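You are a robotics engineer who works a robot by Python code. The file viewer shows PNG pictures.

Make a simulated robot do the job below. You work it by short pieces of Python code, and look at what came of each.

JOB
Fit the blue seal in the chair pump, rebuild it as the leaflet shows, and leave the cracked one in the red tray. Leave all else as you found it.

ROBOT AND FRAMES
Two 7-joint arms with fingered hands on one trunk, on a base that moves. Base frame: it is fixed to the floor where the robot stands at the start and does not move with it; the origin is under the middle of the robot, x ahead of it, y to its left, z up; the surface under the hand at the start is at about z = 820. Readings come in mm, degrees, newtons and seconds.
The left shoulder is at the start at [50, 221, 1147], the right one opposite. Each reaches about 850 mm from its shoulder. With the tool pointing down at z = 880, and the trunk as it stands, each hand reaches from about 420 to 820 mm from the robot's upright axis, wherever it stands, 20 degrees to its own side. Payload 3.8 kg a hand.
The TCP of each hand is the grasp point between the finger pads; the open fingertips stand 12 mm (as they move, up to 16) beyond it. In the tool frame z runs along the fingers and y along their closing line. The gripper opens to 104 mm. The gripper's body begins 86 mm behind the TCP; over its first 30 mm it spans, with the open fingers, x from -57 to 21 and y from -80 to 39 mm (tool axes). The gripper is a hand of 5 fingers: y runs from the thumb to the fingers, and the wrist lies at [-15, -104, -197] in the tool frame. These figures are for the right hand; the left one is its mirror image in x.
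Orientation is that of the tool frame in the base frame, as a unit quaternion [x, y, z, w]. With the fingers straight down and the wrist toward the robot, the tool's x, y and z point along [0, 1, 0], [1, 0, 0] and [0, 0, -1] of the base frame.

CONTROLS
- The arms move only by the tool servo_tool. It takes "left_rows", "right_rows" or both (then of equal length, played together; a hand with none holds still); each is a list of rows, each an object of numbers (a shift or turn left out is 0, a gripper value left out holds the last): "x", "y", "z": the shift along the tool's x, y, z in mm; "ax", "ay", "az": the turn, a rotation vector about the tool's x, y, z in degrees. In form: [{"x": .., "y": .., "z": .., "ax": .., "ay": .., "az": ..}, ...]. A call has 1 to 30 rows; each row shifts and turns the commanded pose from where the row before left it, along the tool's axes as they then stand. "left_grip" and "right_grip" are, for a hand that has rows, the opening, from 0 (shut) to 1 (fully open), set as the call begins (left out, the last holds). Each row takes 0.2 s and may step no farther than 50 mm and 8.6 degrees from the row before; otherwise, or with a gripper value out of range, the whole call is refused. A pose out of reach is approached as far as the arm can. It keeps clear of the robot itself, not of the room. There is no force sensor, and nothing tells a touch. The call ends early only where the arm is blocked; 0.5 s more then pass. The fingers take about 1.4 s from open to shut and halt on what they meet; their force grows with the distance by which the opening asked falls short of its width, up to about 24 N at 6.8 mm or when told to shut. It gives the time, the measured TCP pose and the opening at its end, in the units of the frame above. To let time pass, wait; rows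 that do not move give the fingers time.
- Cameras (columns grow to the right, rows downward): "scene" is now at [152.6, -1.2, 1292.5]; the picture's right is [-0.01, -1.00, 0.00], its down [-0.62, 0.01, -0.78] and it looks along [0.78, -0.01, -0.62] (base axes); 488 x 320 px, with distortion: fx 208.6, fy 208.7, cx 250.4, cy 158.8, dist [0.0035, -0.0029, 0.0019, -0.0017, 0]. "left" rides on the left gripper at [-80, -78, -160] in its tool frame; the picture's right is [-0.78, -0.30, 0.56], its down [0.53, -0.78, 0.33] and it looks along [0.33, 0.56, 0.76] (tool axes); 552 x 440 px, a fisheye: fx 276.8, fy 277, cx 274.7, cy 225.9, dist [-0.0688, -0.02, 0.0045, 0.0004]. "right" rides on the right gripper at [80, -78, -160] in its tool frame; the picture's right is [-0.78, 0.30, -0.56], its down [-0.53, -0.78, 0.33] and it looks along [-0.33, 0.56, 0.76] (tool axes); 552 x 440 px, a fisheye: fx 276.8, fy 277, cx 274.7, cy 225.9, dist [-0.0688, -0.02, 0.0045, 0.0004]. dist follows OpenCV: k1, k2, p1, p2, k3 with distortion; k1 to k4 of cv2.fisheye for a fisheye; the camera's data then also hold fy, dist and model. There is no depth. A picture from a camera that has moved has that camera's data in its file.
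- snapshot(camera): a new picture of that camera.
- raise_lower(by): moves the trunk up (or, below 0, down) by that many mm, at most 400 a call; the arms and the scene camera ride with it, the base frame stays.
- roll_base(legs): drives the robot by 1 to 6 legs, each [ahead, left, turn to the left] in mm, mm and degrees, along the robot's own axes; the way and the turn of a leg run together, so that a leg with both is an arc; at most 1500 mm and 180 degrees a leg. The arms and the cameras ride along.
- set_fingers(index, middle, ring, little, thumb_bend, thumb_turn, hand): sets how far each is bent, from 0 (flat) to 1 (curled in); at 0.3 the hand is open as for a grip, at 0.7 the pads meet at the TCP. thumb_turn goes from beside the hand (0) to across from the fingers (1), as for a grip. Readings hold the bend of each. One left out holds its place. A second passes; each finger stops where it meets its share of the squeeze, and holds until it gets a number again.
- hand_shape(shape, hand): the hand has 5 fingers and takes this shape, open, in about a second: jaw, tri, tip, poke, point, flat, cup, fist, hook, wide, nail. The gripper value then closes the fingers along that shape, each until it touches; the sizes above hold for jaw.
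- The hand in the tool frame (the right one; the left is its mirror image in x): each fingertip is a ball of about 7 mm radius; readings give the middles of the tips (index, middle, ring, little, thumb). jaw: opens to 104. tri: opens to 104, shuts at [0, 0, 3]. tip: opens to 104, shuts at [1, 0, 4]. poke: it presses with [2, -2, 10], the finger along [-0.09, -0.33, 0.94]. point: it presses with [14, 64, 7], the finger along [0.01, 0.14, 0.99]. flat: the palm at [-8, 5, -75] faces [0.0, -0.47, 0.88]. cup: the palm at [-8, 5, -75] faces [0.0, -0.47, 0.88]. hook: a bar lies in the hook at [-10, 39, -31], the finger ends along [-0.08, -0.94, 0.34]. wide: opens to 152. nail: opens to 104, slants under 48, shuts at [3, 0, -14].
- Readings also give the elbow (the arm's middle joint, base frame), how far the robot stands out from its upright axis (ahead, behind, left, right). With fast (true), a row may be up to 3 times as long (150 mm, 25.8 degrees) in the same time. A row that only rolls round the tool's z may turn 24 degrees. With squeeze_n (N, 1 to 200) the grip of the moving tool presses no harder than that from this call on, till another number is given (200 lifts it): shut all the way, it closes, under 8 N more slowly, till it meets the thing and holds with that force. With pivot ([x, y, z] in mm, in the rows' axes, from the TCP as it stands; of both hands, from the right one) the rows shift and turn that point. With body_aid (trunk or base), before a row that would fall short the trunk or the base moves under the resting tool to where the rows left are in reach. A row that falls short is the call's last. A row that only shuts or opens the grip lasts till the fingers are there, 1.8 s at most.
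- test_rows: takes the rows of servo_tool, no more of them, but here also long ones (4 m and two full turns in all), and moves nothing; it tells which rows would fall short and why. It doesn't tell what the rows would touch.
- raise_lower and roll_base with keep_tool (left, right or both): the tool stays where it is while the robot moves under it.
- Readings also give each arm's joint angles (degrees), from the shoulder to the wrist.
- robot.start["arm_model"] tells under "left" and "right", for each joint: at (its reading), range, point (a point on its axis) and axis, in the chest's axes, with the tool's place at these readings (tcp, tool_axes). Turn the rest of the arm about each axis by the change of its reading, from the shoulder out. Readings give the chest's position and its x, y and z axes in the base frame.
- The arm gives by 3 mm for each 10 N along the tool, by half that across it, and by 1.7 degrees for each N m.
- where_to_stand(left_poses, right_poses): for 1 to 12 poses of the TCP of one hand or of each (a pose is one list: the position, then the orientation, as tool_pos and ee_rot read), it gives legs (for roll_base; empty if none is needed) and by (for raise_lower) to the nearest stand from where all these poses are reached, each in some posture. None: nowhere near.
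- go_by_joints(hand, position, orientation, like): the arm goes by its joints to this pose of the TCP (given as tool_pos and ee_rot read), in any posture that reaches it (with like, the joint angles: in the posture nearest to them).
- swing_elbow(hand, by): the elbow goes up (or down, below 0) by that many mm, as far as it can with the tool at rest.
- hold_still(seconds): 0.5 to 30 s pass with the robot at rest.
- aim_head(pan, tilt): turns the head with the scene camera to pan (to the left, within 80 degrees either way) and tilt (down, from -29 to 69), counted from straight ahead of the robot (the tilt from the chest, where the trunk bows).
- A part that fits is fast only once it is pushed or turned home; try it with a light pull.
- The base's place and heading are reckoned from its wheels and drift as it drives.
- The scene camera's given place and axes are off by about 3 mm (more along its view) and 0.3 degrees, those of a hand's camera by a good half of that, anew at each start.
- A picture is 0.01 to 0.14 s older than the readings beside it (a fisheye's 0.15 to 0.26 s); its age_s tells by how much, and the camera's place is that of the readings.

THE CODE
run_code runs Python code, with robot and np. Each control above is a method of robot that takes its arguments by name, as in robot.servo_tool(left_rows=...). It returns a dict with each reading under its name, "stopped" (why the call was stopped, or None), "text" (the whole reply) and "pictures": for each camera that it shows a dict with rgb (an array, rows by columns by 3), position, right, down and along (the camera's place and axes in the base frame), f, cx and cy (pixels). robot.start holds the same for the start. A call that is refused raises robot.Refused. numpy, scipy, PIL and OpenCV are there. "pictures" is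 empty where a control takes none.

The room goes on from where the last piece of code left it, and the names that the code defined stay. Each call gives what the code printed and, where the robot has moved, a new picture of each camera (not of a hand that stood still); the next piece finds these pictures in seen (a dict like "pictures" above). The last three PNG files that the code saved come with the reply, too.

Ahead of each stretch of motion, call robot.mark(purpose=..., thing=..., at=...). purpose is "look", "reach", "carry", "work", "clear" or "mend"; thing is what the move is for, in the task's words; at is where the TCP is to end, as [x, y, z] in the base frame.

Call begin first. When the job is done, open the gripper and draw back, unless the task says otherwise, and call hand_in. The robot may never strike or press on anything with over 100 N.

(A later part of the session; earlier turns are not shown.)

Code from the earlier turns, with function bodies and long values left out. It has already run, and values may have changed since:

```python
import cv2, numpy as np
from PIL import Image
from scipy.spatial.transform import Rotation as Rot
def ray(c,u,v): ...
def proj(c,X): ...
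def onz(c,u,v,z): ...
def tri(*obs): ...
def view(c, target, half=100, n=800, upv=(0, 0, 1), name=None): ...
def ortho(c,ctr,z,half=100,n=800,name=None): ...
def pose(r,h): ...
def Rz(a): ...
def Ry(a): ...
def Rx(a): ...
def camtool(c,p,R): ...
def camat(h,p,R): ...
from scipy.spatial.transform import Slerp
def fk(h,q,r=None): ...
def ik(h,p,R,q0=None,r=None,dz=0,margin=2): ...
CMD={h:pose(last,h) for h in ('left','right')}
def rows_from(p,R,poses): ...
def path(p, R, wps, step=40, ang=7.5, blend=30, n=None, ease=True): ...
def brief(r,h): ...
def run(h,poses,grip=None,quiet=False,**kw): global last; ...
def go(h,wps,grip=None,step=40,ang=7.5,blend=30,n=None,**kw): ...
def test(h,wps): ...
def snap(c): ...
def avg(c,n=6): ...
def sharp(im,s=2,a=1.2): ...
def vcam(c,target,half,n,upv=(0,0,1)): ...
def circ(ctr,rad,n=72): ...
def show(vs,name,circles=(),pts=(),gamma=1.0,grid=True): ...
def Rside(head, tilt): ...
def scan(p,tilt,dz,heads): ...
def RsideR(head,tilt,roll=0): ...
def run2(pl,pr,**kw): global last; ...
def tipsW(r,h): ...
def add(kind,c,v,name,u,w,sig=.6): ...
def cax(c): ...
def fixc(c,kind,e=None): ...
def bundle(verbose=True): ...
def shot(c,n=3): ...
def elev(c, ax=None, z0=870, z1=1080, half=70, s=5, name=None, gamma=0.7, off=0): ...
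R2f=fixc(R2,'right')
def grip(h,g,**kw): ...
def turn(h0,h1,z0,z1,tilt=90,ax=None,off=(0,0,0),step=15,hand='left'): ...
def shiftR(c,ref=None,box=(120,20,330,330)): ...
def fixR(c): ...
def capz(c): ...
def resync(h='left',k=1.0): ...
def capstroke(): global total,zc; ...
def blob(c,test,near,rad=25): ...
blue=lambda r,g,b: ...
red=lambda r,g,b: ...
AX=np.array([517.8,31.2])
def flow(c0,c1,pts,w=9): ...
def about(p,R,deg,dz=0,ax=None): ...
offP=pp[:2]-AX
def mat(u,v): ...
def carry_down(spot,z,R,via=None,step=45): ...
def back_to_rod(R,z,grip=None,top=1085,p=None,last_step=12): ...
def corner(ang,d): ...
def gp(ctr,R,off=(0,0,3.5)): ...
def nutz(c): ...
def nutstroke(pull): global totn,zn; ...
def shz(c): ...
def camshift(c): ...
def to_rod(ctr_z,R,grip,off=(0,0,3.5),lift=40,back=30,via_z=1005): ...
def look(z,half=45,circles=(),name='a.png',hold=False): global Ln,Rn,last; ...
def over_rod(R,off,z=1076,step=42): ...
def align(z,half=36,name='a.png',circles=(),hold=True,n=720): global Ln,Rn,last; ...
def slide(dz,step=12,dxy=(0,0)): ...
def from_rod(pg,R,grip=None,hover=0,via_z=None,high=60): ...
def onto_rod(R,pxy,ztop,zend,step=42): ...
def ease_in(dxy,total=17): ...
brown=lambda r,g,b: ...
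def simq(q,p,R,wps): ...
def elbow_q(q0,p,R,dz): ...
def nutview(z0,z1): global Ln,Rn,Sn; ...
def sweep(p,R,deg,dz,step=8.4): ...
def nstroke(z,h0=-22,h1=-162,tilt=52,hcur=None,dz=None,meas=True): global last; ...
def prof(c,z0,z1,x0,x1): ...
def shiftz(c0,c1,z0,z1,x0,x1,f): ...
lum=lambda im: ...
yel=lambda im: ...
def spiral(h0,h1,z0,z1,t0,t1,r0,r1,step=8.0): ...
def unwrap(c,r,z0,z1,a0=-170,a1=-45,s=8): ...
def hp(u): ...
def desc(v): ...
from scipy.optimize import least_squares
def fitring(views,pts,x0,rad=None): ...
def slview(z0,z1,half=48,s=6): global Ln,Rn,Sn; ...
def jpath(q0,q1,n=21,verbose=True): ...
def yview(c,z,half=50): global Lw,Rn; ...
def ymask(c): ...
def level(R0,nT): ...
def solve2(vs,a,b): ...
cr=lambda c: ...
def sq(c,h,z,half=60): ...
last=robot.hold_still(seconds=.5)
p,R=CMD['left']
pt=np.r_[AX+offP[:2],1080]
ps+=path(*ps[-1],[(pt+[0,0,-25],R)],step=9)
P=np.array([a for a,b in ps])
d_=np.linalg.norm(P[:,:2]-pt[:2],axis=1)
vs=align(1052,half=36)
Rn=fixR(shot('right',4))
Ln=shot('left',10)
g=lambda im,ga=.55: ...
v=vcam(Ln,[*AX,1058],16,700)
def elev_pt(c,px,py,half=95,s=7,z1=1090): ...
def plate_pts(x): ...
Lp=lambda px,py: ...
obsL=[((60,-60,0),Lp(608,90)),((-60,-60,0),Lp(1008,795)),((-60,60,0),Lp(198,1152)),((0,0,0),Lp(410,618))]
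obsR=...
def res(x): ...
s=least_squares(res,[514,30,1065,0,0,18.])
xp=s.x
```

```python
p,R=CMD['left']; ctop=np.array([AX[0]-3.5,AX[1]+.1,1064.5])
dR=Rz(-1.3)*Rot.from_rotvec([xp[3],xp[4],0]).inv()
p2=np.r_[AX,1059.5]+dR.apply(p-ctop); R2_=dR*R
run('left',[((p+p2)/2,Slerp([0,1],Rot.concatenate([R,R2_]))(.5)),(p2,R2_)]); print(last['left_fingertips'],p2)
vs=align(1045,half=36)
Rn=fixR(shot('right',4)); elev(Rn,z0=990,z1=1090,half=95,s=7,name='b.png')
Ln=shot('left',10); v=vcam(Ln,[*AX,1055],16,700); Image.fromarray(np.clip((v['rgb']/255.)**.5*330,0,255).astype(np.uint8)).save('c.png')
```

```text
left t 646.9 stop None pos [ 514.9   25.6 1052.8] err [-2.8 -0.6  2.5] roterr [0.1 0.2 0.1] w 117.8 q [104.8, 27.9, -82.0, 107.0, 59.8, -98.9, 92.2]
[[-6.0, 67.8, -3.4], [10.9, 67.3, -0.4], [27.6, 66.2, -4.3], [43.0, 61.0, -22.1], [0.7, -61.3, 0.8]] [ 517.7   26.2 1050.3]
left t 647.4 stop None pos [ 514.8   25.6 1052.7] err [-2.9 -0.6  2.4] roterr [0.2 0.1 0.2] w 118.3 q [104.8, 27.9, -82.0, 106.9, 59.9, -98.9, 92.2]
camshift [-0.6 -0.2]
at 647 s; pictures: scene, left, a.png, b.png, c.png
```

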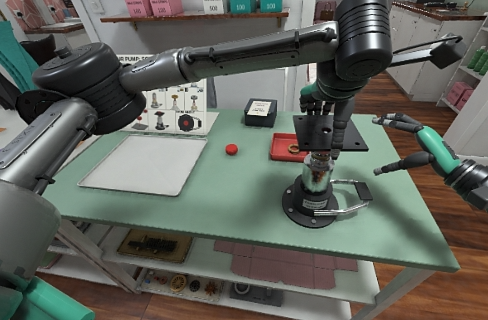

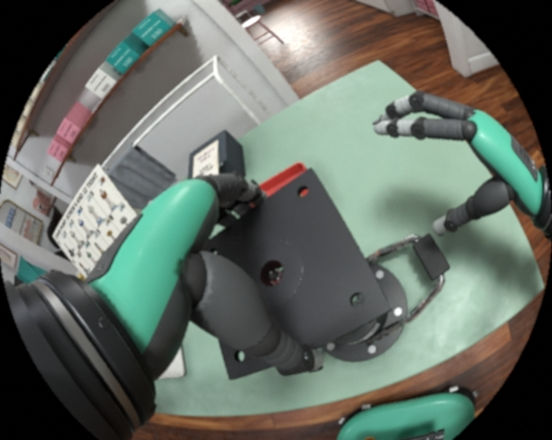

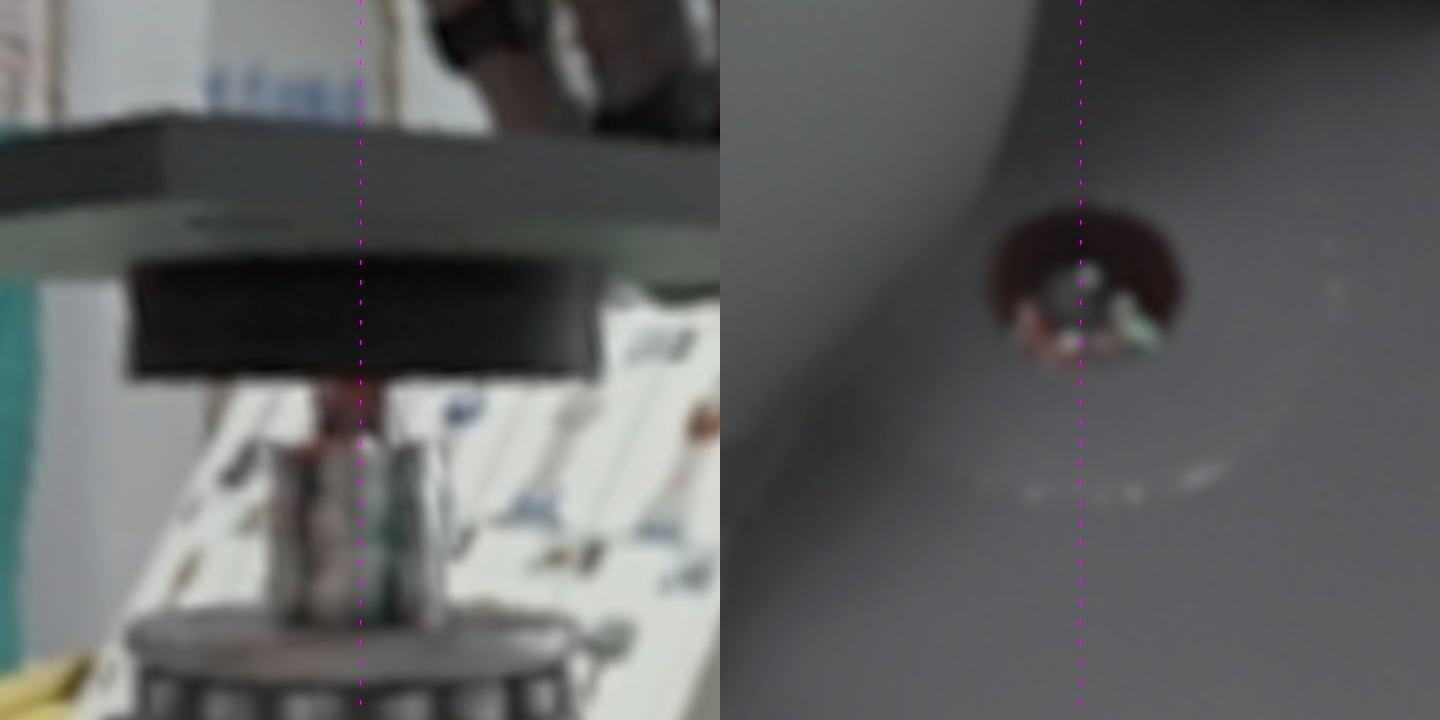

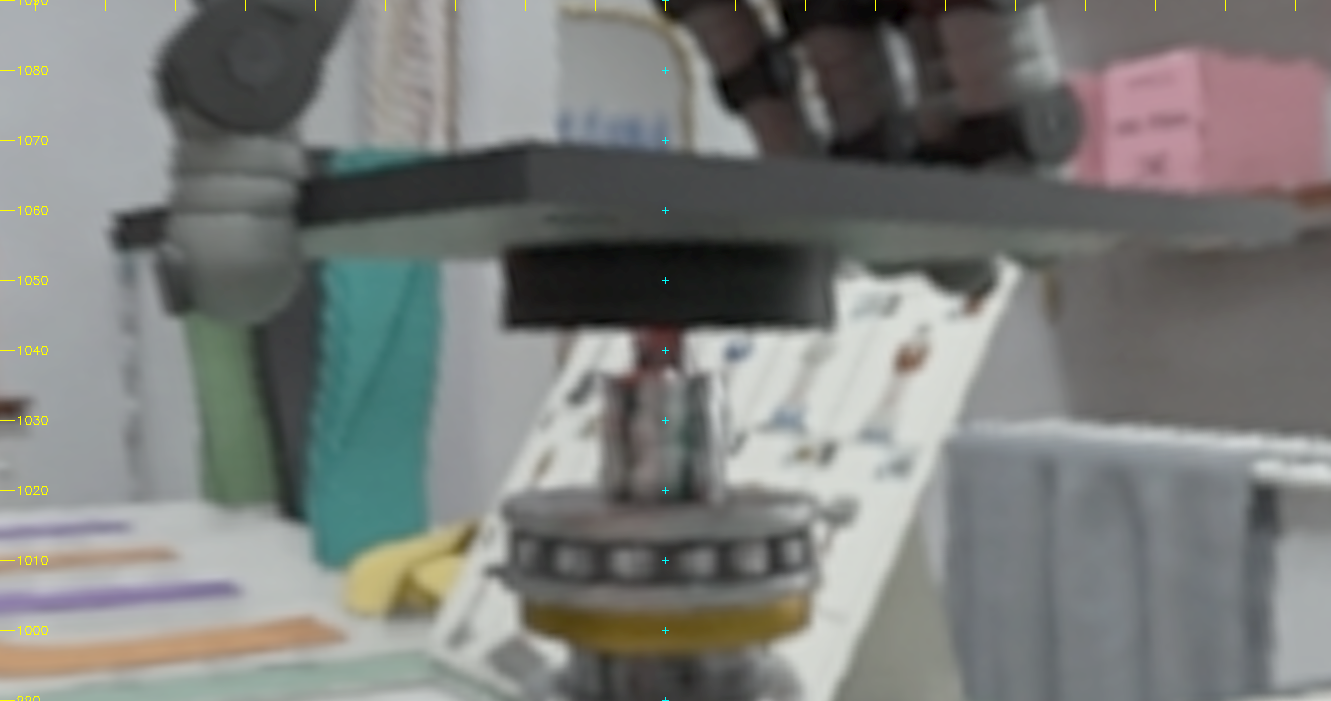

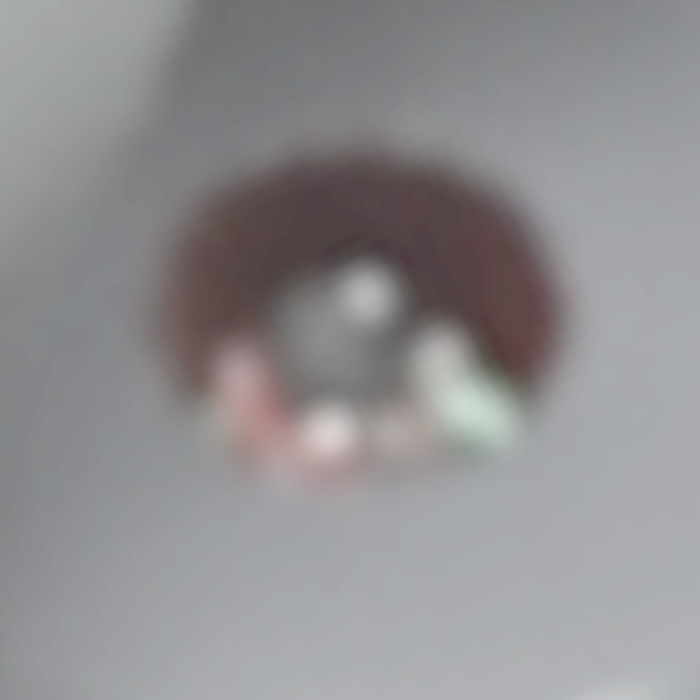

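```python
Sn=shot('scene',12)
zt=1060.8
v=vcam(Sn,[*AX,zt],105,900); show([v],'a.png',pts=sq(AX,18.3,zt),circles=[([*AX,zt],9.3)],gamma=.55)
v2=vcam(Ln,[*AX,zt],105,900); show([v2],'b.png',pts=sq(AX,18.3,zt)+[np.r_[AX,1055.3]],circles=[([*AX,zt],9.3)],gamma=.55)
print(Ln['position'])
```

```text
[ 460.   -64.1 1212.5]
at 647 s; pictures: a.png, b.png
```

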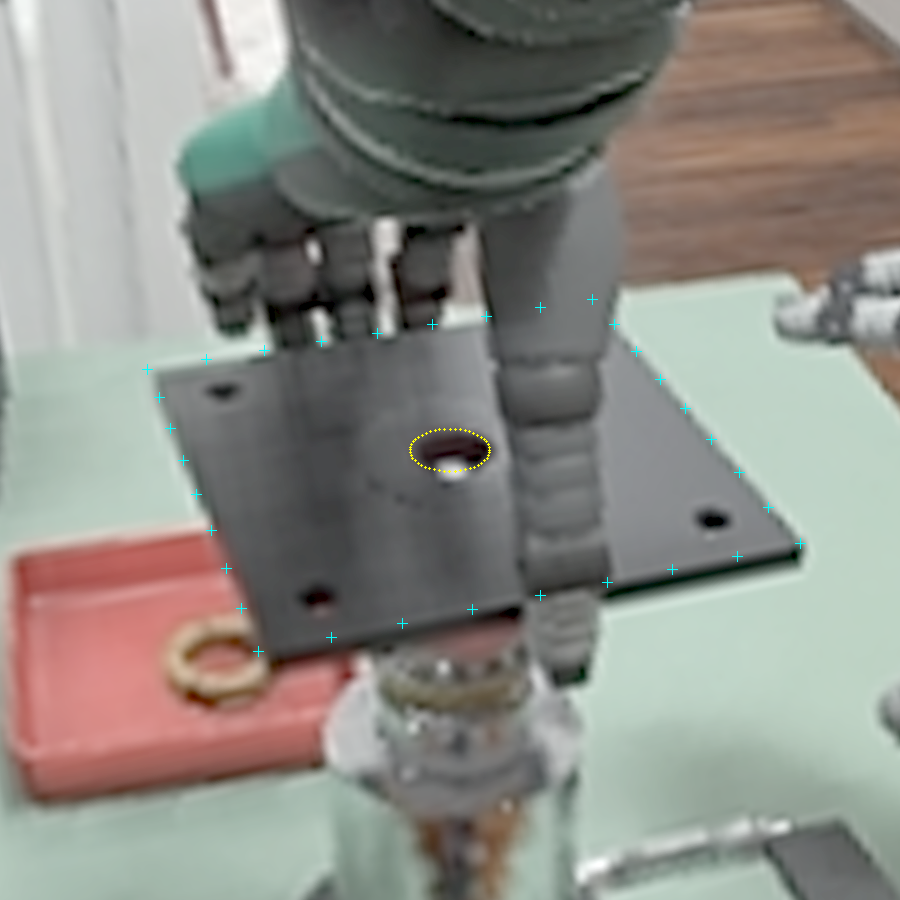

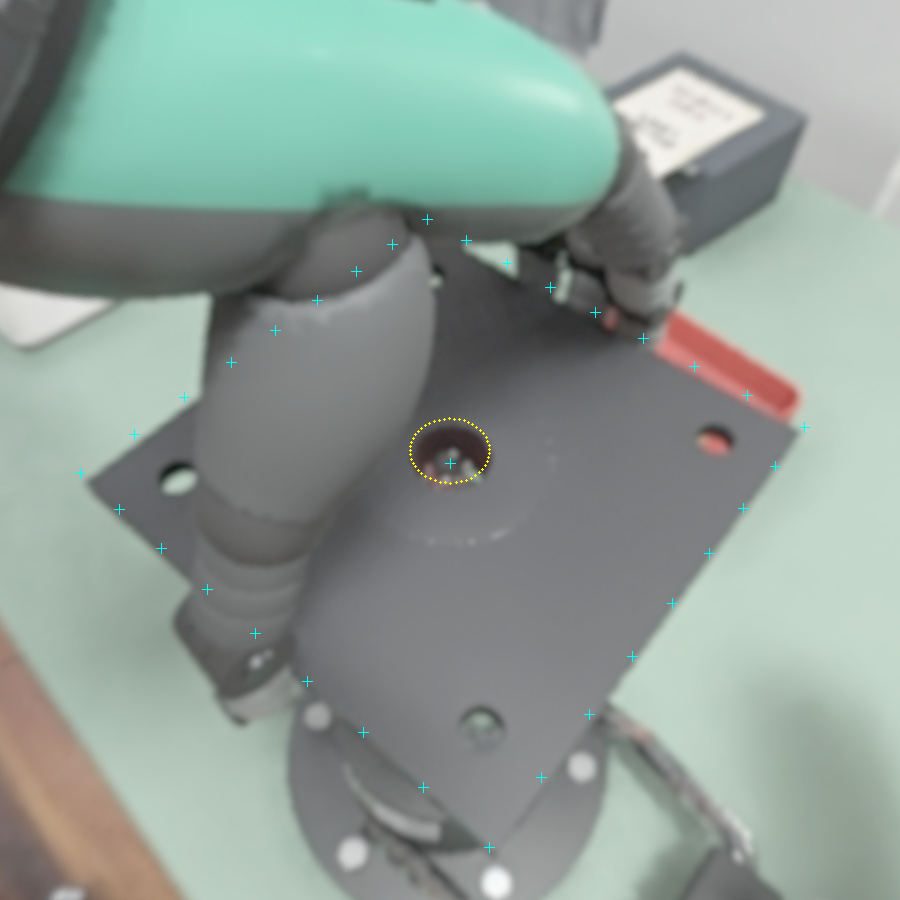

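```python
p,R=CMD['left']; q=p+[-.2,.8,0]
run('left',[(q+[0,0,-z_],R) for z_ in (2,4.5,6.5,8.5,11,13)]); print(last['left_fingertips'])
last=robot.hold_still(seconds=.5); brief(last,'left')
Rn=fixR(shot('right',4)); elev(Rn,z0=990,z1=1090,half=95,s=7,name='b.png'); print(camshift(Rn))
```

```text
left t 649.0 stop None pos [ 516.4   26.  1038.5] err [-1.1 -1.   1.2] roterr [0.3 0.2 0.1] w 118.3 q [103.5, 28.4, -82.8, 107.7, 58.5, -98.1, 92.8]
[[-6.0, 67.8, -3.4], [10.7, 66.8, -1.3], [27.6, 66.9, -3.4], [43.0, 61.0, -22.1], [0.0, -62.2, 0.1]]
left t 649.5 stop None pos [ 516.4   26.  1038.4] err [-1.1 -1.   1.1] roterr [0.3 0.2 0.1] w 118.3 q [103.5, 28.4, -82.8, 107.7, 58.5, -98.1, 92.8]
[-0.5 -0.1]
at 649 s; pictures: scene, left, b.png
```

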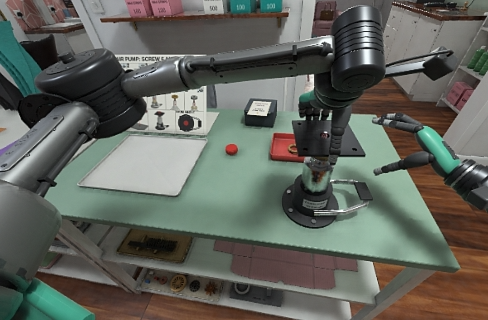

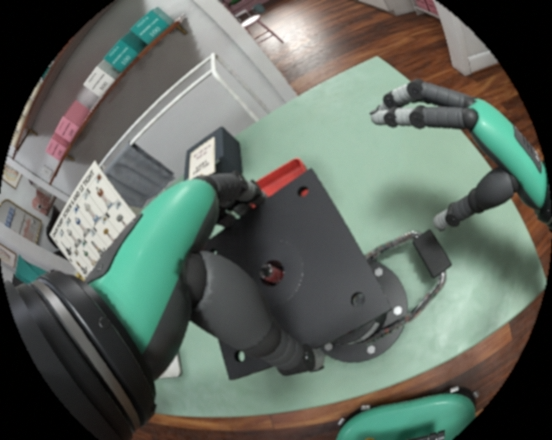

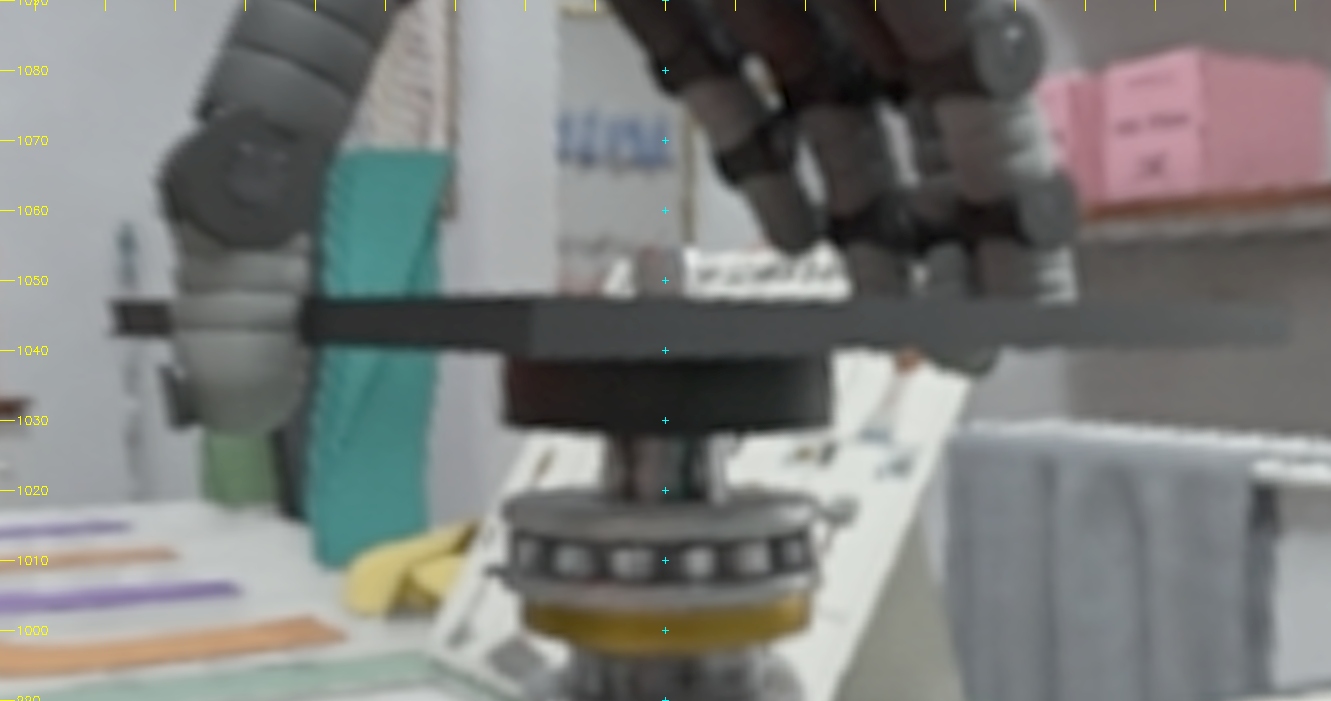

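```python
p,R=CMD['left']
run('left',[(p+[0,0,-z_],R) for z_ in (3,7,10,11.5,12.3)]); print(last['left_fingertips'])
Rn=fixR(shot('right',4)); print(camshift(Rn))
Image.fromarray(np.vstack([elev(c,z0=990,z1=1070,half=95,s=7) for c in (R2f,Rn)])).save('b.png')
```

```text
left t 650.7 stop None pos [ 515.8   26.2 1028. ] err [-1.7 -0.8  3. ] roterr [ 0.2 -0.   0.2] w 118.3 q [102.4, 28.5, -83.5, 108.2, 57.3, -97.5, 93.5]
[[-6.0, 67.8, -3.4], [10.7, 66.8, -1.3], [27.6, 66.9, -3.4], [43.0, 61.0, -22.1], [0.0, -62.2, 0.1]]
[-0.2  0. ]
at 651 s; pictures: scene, left, b.png
```

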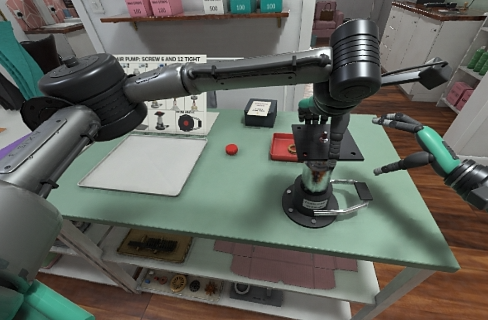

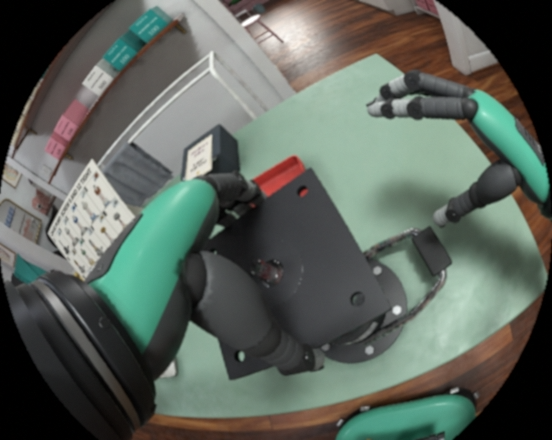

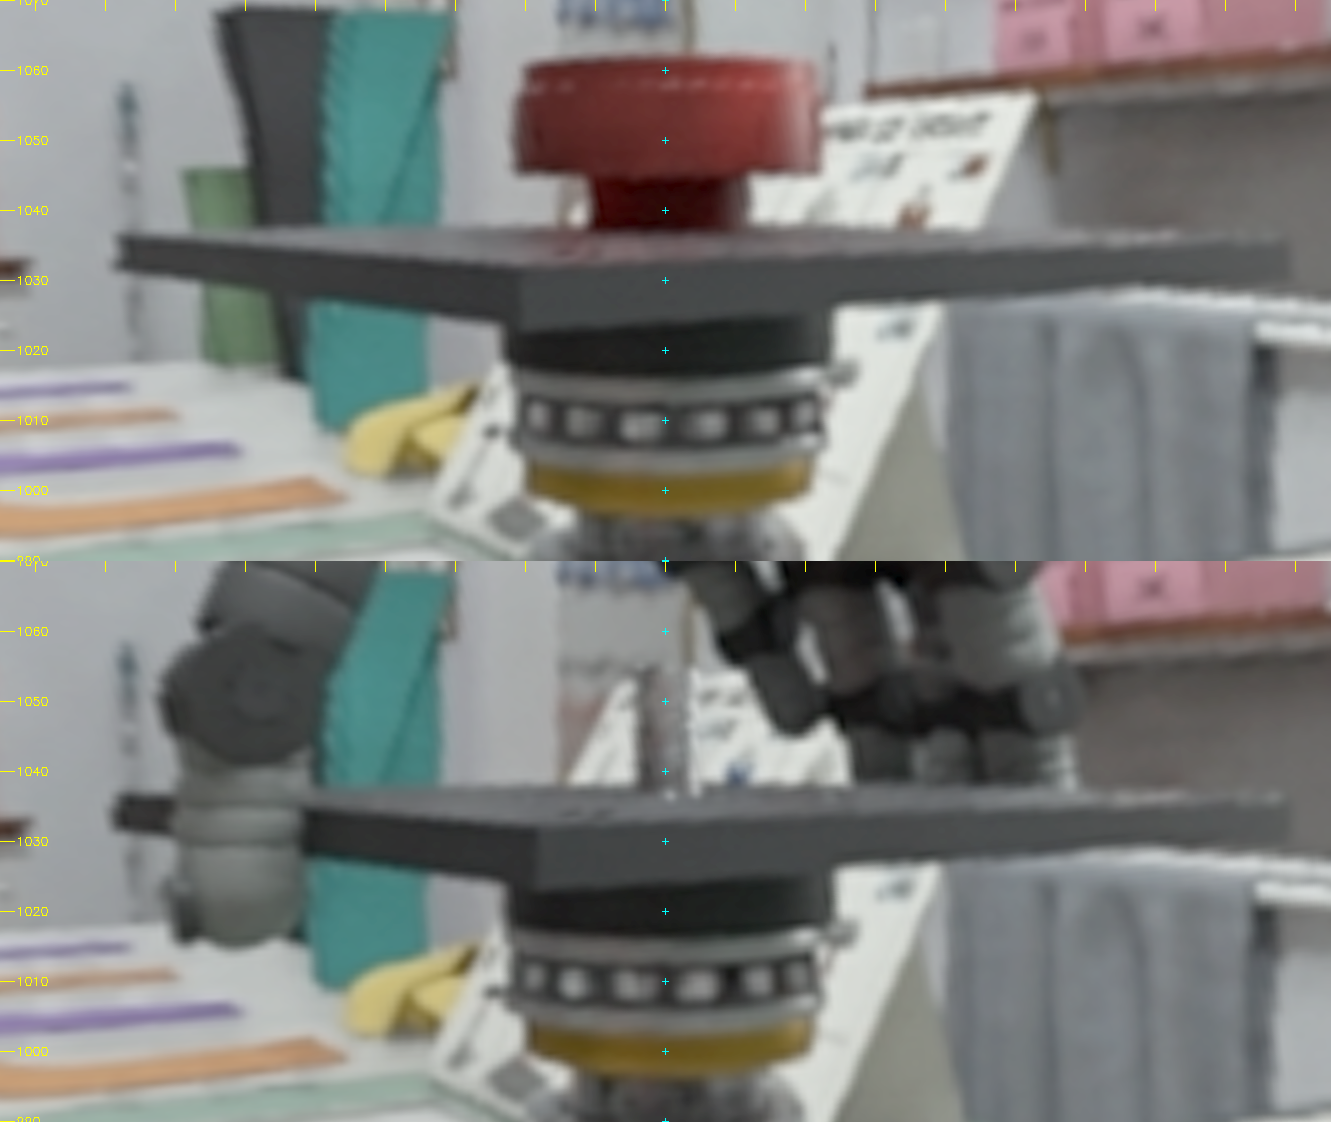

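```python
robot.mark(purpose="clear",thing="seat plate",at=[float(v) for v in CMD['left'][0]])
run('left',[CMD['left']],grip=1); print(last['left_fingertips'])
p,R=CMD['left']; R1=Rside(-80,90); cC=np.array([650,329.4])
robot.mark(purpose="reach",thing="red cap",at=[650,329.4,838.7])
wps=[(p+[0,0,58],R),([575,190,1075],R1),([646,320,950],R1),([*cC,885],R1)]
print(simq(np.array(last['left_joint angles']),p,R,wps))
go('left',wps,step=44,blend=26)
last=robot.hand_shape(shape='tri',hand='left')
Lw=shot('left',4); Sn=shot('scene',5)
show([vcam(Lw,[*cC,838],50,700),vcam(Sn,[*cC,838],50,700)],'a.png',circles=[([*cC,844.5],21)],gamma=.8)
Rn=fixR(shot('right',4)); print(camshift(Rn))
Image.fromarray(np.vstack([elev(c,z0=990,z1=1070,half=95,s=6) for c in (R2f,Rn)])).save('b.png')
```

```text
left t 652.9 stop None pos [ 517.1   26.3 1025.8] err [-0.4 -0.7  0.8] roterr [ 0.3 -0.1  0.2] w 151.9 q [102.2, 28.4, -83.6, 108.0, 57.1, -97.4, 93.4]
[[-5.3, 83.2, -14.5], [10.9, 83.0, -14.4], [27.6, 82.9, -16.4], [46.5, 78.3, -38.1], [1.0, -84.7, -14.4]]
[ 86.  55. -85.  81.  59. -56.  45.]
left t 656.0 stop None pos [649.6 330.  884.9] err [-0.4  0.6 -0.1] roterr [-0.1  0.1  0.2] w 151.9 q [87.1, 54.9, -85.8, 81.0, 59.2, -56.0, 45.4]
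[ 0.  -0.1]
at 657 s; pictures: scene, left, a.png, b.png
```

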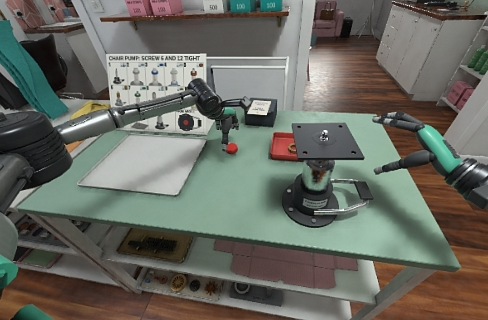

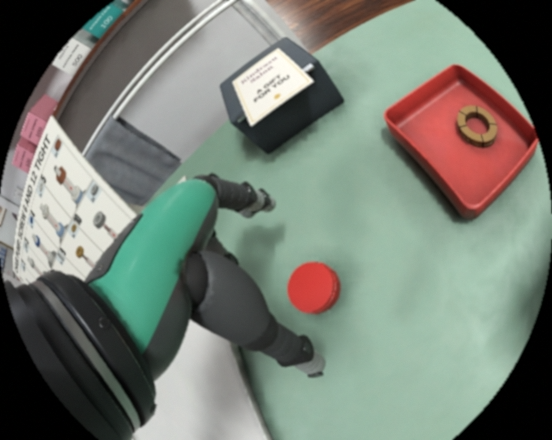

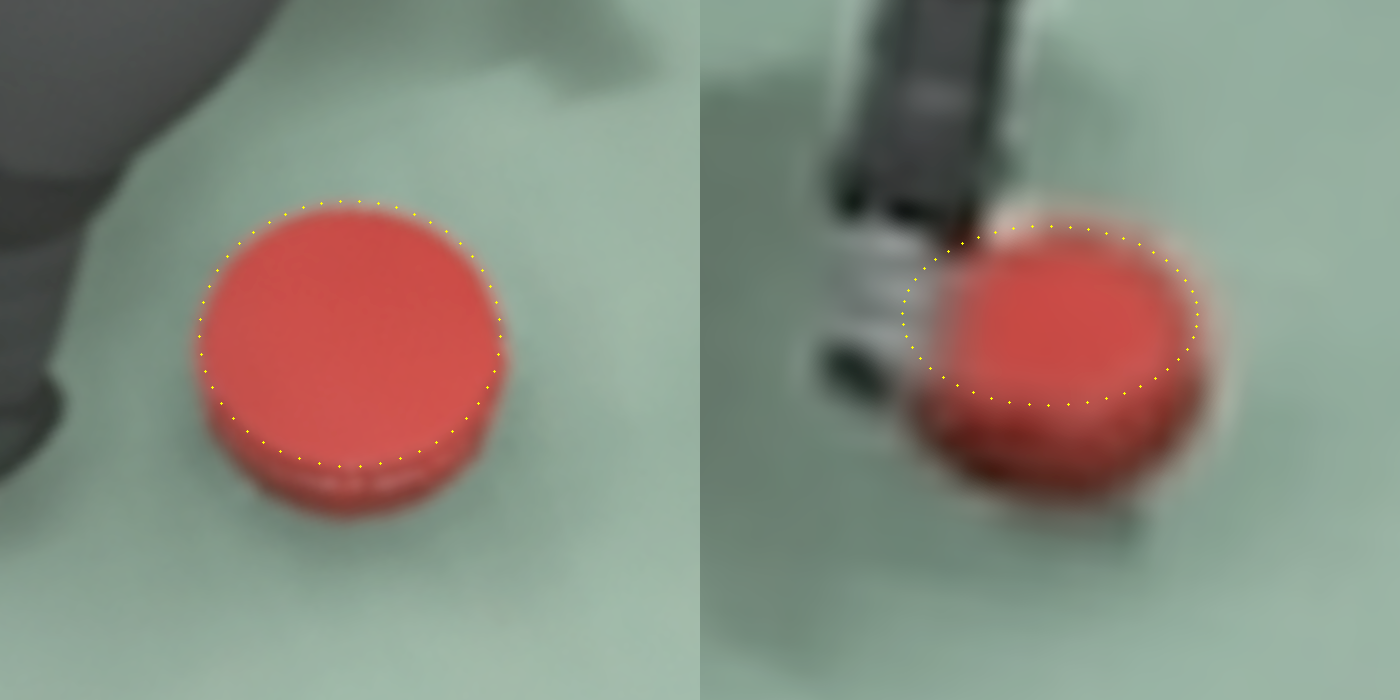

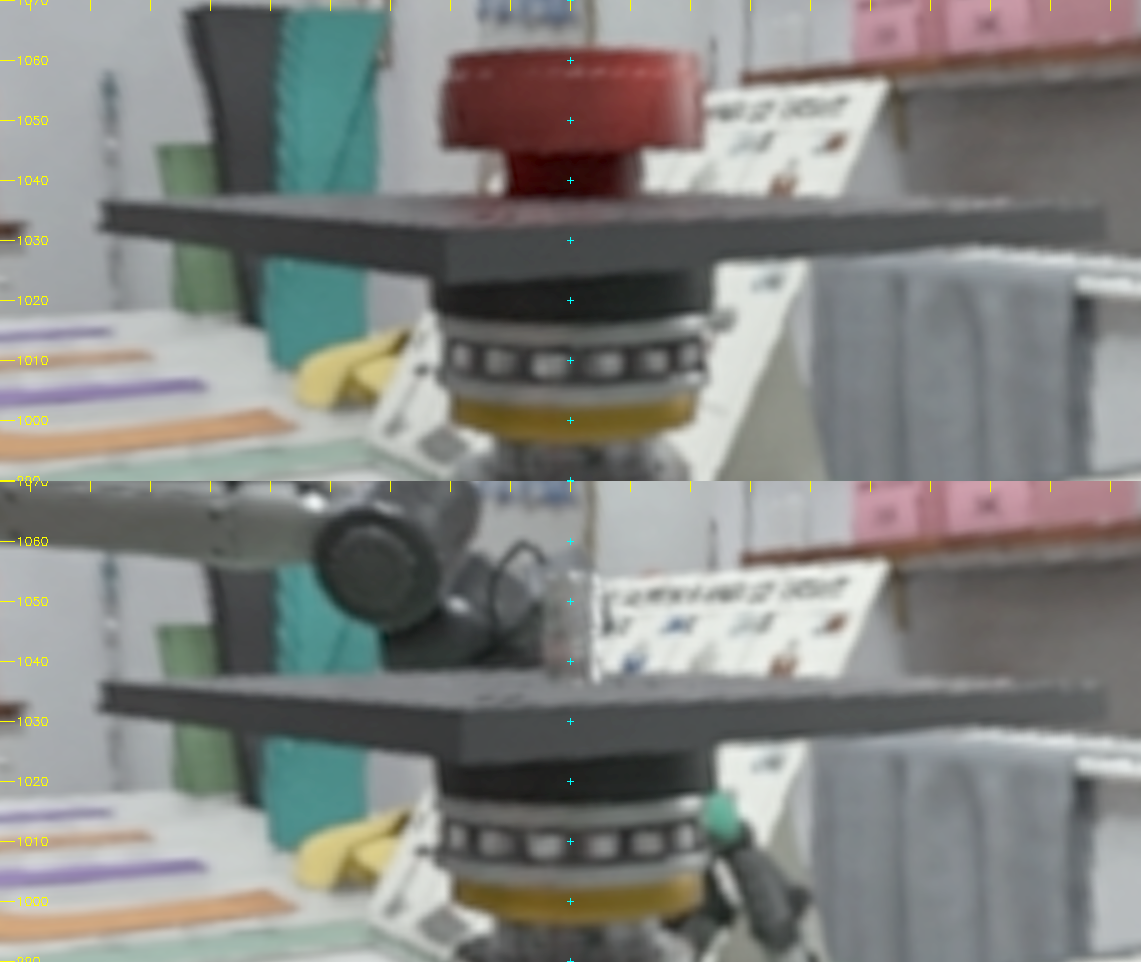

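```python
q=np.array(last['left_joint angles']); print(q,last['left_elbow'])
p,R=CMD['left']
def simposes(q,poses):
    for a,b in poses: q,e,er=ik('left',a,b,q)
    return q,e,er
q1,e,er=simposes(q,path(p,R,[([*cC,838.7],R),([*cC,900],R),([560,130,1100],Rside(-85,90)),([*AX,1100],Rside(-85,90)),([*AX,1060],Rside(-85,90))],step=30))
print(q1.round(),fk('left',q1)[2][3].round())
for i in range(4):
    q1,e,er=simposes(q1,turn(-85,-212,1058,1058,step=10)); print(' end',q1.round(),round(e,1),fk('left',q1)[2][3].round())
    q1,e,er=simposes(q1,turn(-212,-85,1058,1058,step=10)); print(' start',q1.round(),round(e,1),fk('left',q1)[2][3].round())
```

```text
[ 87.   54.9 -85.7  80.8  59.5 -55.7  44.7] [239.8, 443.0, 1118.2]
[106.  31. -81. 106.  64. -94.  77.] [ 313.  344. 1192.]
 end [  95.   20.  -65.   64.  114. -101.  -70.] 0.0 [ 334.  295. 1149.]
 start [102.  30. -78. 107.  61. -96.  76.] 0.0 [ 315.  342. 1178.]
 end [  94.   19.  -62.   64.  112. -102.  -70.] 0.0 [ 334.  292. 1143.]
 start [ 99.  30. -74. 107.  59. -98.  75.] 0.0 [ 318.  339. 1165.]
 end [  92.   19.  -60.   64.  109. -103.  -69.] 0.0 [ 335.  289. 1137.]
 start [  96.   29.  -71.  107.   56. -100.   74.] 0.0 [ 320.  336. 1152.]
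 end [  91.   18.  -57.   64.  107. -104.  -69.] 0.0 [ 335.  286. 1132.]
 start [  93.   28.  -67.  107.   54. -103.   72.] 0.0 [ 321.  331. 1138.]
at 657 s; pictures: none, as the robot has not moved
```

```python
pg=np.array([650.0,329.4,838.8]); p,R=CMD['left']
run('left',[(pg+[0,0,z_],R) for z_ in (40,28,16,7,2,0)],grip=.6); print(last['left_fingertips'])
grip('left',0,squeeze_n=18)
La=shot('left',4)
robot.mark(purpose="carry",thing="red cap",at=[517.8,31.2,1061])
run('left',[(pg+[0,0,d],R) for d in (3,10,20,30)]); print(last['left_fingertips'])
Lw=shot('left',4)
im=np.hstack([cr(c) for c in (La,Lw)]); Image.fromarray((255*(im/255.)**.7).astype(np.uint8)).save('a.png')
```

```text
left t 658.5 stop None pos [648.9 329.2 838.8] err [-1.1 -0.2  0. ] roterr [-0.1  0.1 -0.2] w 62.7 q [82.4, 53.3, -86.4, 78.3, 56.3, -51.0, 46.8]
[[-8.8, 38.6, 4.2], [8.9, 38.3, 3.6], [24.6, -7.1, -54.7], [36.8, -7.9, -61.8], [-0.4, -38.3, 2.7]]
left t 660.4 stop None pos [648.9 329.2 838.9] err [-1.1 -0.2  0.1] roterr [-0.1  0.1 -0.2] w 35.1 q [82.4, 53.3, -86.4, 78.4, 56.3, -51.0, 46.8]
 tips [[-9.1, 22.3, 4.5], [9.6, 23.3, 4.6], [25.1, -6.1, -60.1], [36.2, -8.0, -65.9], [-0.4, -27.6, 3.3]] [0.58, 0.58, 0.98, 0.99, 0.55, 1.0]
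 tipsW [[672.4, 324.0, 834.4], [670.2, 342.6, 834.3], [621.8, 324.1, 835.6]]
left t 661.6 stop None pos [649.6 329.3 869.8] err [-0.4 -0.1  1. ] roterr [-0.2  0.1 -0.3] w 34.2 q [86.6, 54.6, -87.4, 80.5, 58.9, -53.9, 45.9]
[[-9.1, 22.3, 4.5], [9.6, 23.3, 4.6], [25.4, -4.6, -66.6], [36.7, -4.6, -70.9], [-0.5, -28.1, 3.4]]
at 662 s; pictures: scene, left, a.png
```

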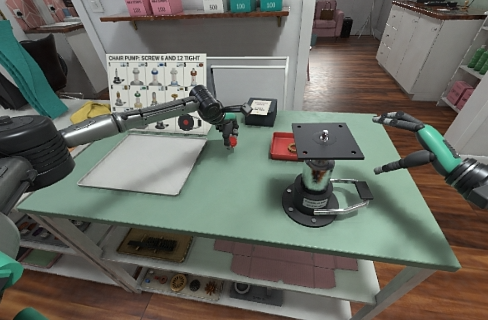

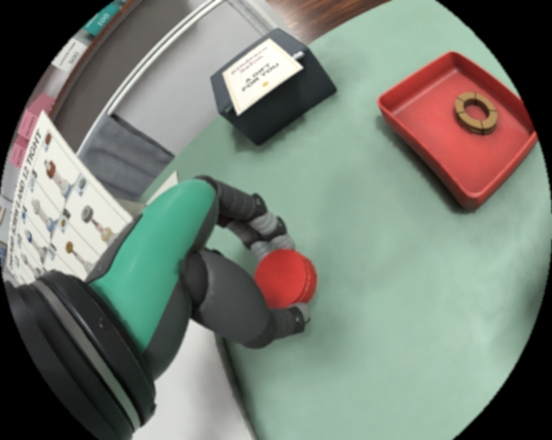

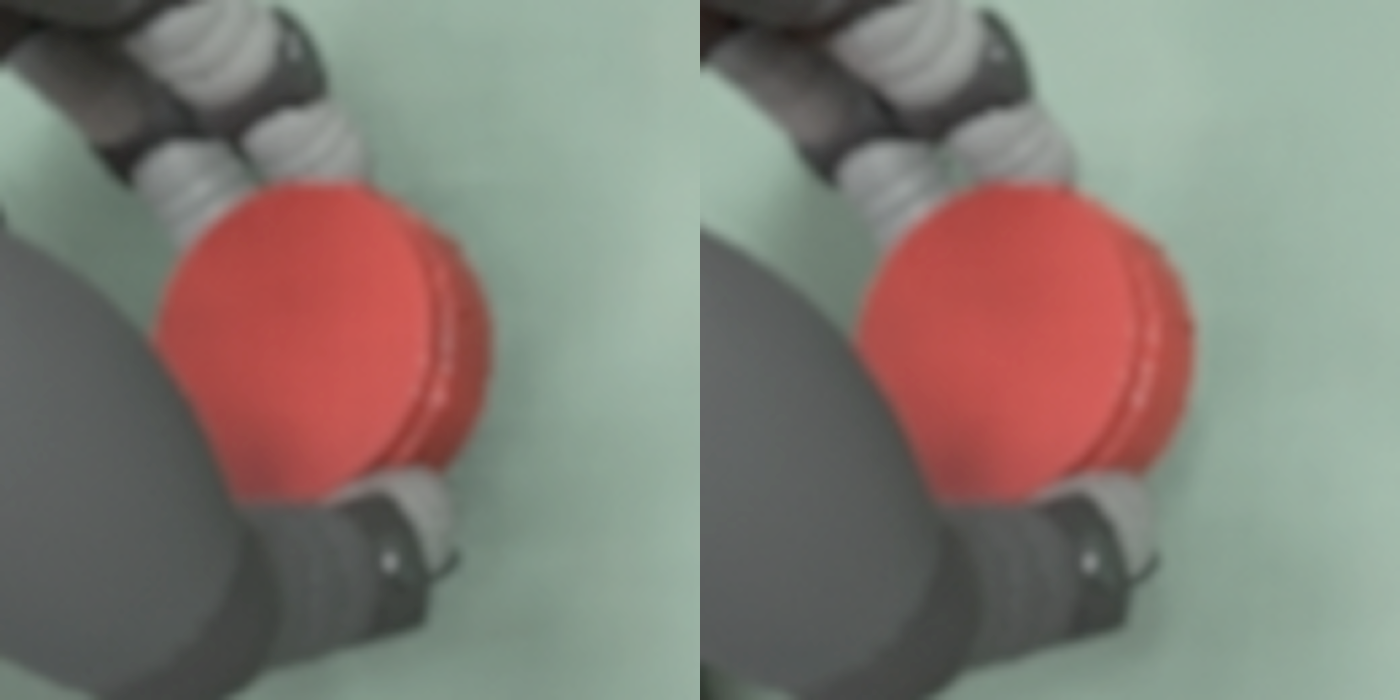

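```python
Rc=Rside(-85,90); p,R=CMD['left']; pt=np.array([519.5,32.3,1092.])
ps=path(p,R,[(p+[-6,-14,130],R),(pt+[55,135,6],Rc),(pt+[5,13,1],Rc)],step=42,blend=70)
ps+=[(pt+[1.5,4,0],Rc),(pt+[0,0,-2],Rc),(pt+[0,0,-8],Rc),(pt+[0,0,-13],Rc)]
P=np.array([a for a,b in ps]); d_=np.linalg.norm(P[:,:2]-AX,axis=1); print('min z within 150 mm',P[(d_<150)&(d_>6),2].min())
run('left',ps); print(last['left_fingertips'])
last=robot.hold_still(seconds=.5); brief(last,'left')
def capview(z0=1020,z1=1100):
    global Rn,Sn,Ln
    Rn=fixR(shot('right',5)); Sn=shot('scene',10); Ln=shot('left',4); print(camshift(Rn))
    Image.fromarray(np.hstack([elev(q,z0=z0,z1=z1,half=38,s=9) for q in (Rn,Sn)])).save('a.png')
capview()
show([vcam(Ln,[*AX,1075],45,700)],'b.png',circles=[([*AX,1084.7],21)],gamma=.8)
```

```text
min z within 150 mm 1092.0
left t 665.2 stop None pos [ 518.3   32.2 1078.9] err [-1.2 -0.1 -0.1] roterr [0.  0.  0.1] w 34.0 q [108.1, 30.0, -80.1, 104.8, 65.8, -94.9, 76.4]
[[-9.1, 22.3, 4.5], [10.1, 23.2, 4.0], [25.4, -4.6, -66.6], [36.7, -4.6, -70.9], [-1.8, -27.3, 2.7]]
left t 665.7 stop None pos [ 518.1   32.1 1079. ] err [-1.4 -0.2  0. ] roterr [0.  0.  0.1] w 33.0 q [108.1, 30.0, -80.1, 104.8, 65.8, -94.9, 76.3]
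[-0.1  0. ]
at 666 s; pictures: scene, left, a.png, b.png
```

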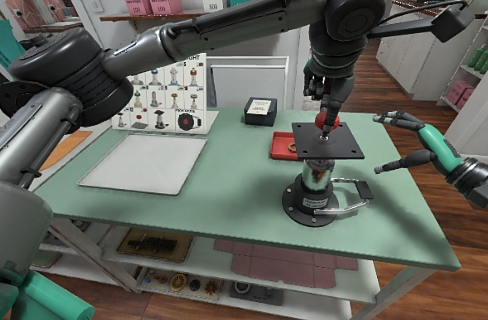

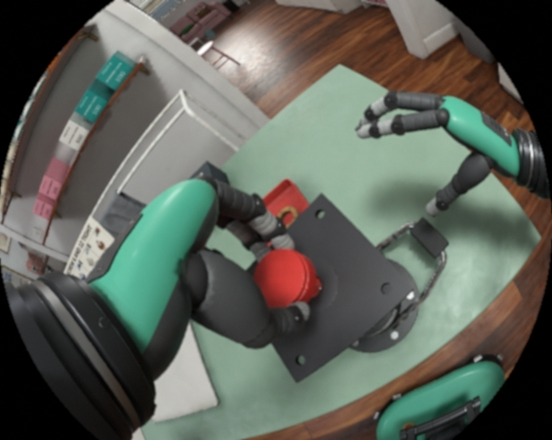

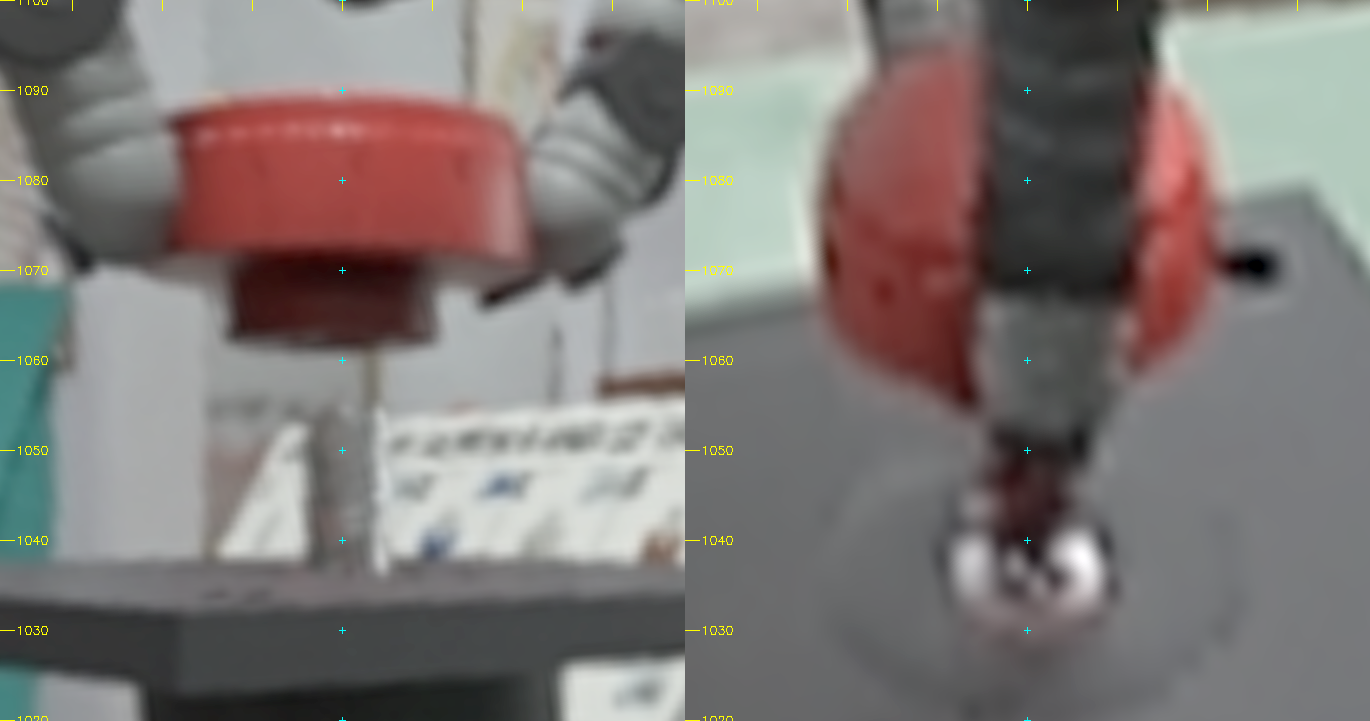

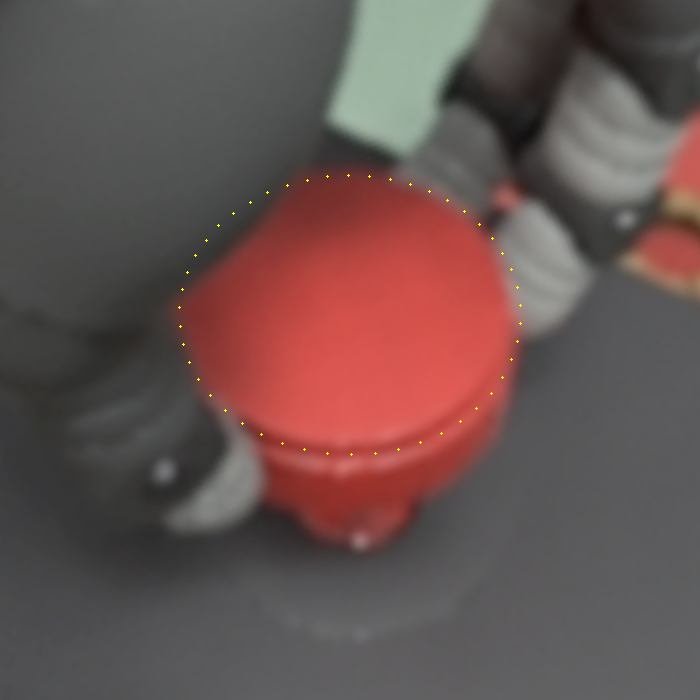

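```python
p,R=CMD['left']; q=p+[1.3,-.9,0]
run('left',[(q+[0,0,-z_],R) for z_ in (2,4.5,6.5,8.5,11)]); print(last['left_fingertips'])
last=robot.hold_still(seconds=.5); brief(last,'left'); capview(); print(capz(Rn)-capz(R2f))
```

```text
left t 667.0 stop None pos [ 518.9   30.4 1067.9] err [-1.9 -1.  -0.1] roterr [0.  0.  0.1] w 32.8 q [107.1, 29.9, -80.7, 105.1, 64.7, -94.3, 76.9]
[[-8.5, 21.5, 4.5], [9.0, 22.8, 4.4], [25.4, -4.6, -66.6], [36.7, -4.6, -70.9], [0.7, -28.0, 3.8]]
left t 667.5 stop None pos [ 518.9   30.6 1067.9] err [-1.9 -0.8 -0.1] roterr [0.  0.  0.1] w 33.0 q [107.1, 29.9, -80.7, 105.1, 64.7, -94.3, 77.0]
[-0.1 -0.1]
16.799999999999955
at 668 s; pictures: scene, left, a.png
```

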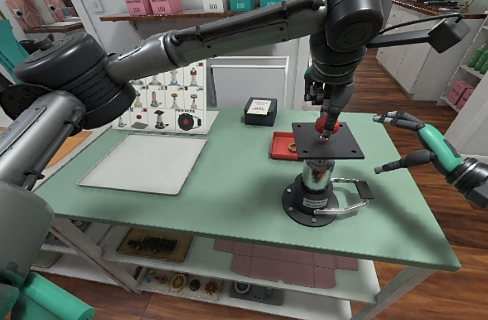

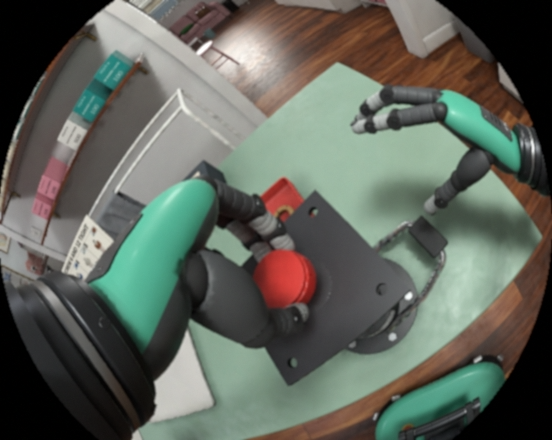

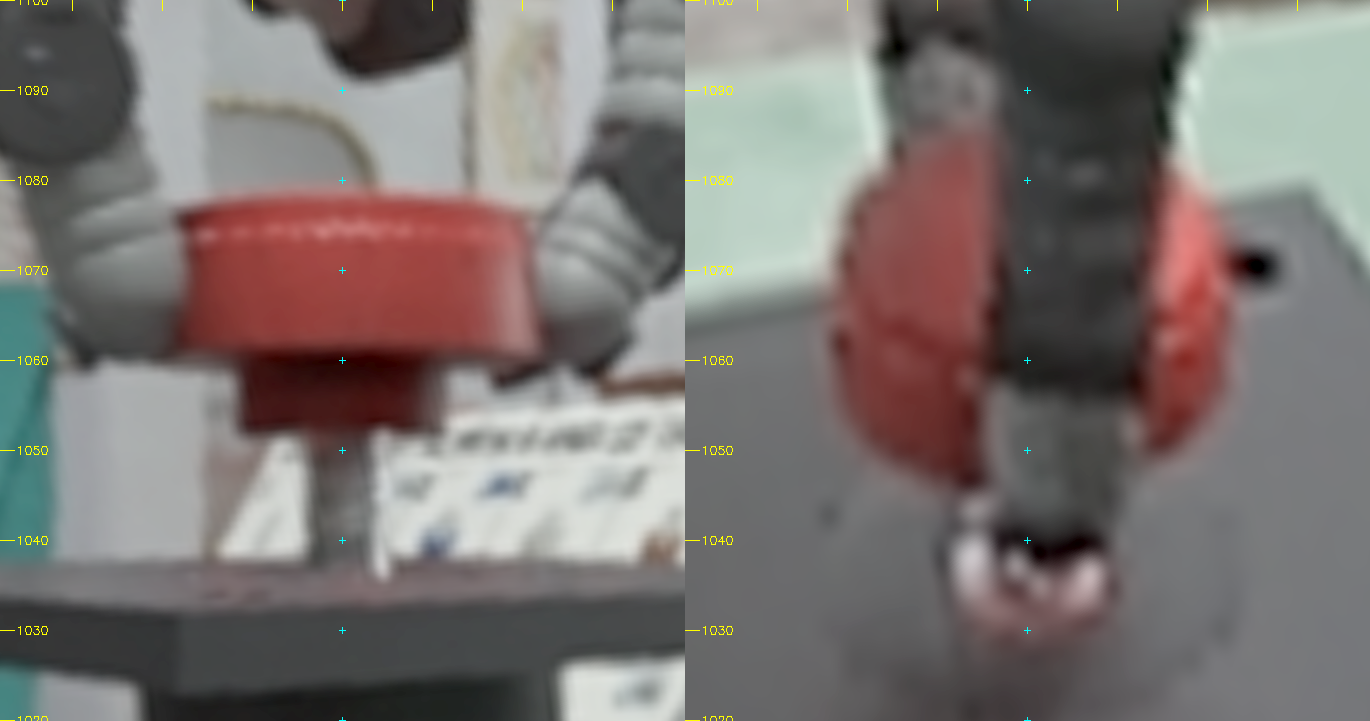

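```python
p,R=CMD['left']
run('left',[(p+[.2,0,-z_],R) for z_ in (2.5,5.5,8,9.7,10.7)]); print(last['left_fingertips'])
capview()
def capz2(c):
    im=elev(c,z0=1040,z1=1090,half=12,s=10,gamma=1).astype(float)[:,45:105].mean(1)[::1]
    r=(im[:,0]-im[:,1]); r=np.clip(r/np.percentile(r[r>25],50),0,1); i=np.where(r>.8)[0].min()
    return 1090-(i-r[max(i-30,0):i].sum())/10
C0=capz2(R2f); print(capz(Rn)-capz(R2f),(capz2(Rn)-C0)*.91)
```

```text
left t 668.7 stop None pos [ 519.8   30.6 1058.4] err [-1.2 -0.8  1.1] roterr [0.  0.  0.1] w 33.0 q [106.1, 30.2, -81.3, 105.8, 63.7, -93.7, 77.5]
[[-8.9, 22.6, 3.8], [9.0, 22.8, 4.4], [25.4, -4.6, -66.6], [36.7, -4.6, -70.9], [0.0, -27.4, 2.8]]
[-0.2 -0.1]
7.599999999999909 6.842728056007015
at 669 s; pictures: scene, left, a.png
```

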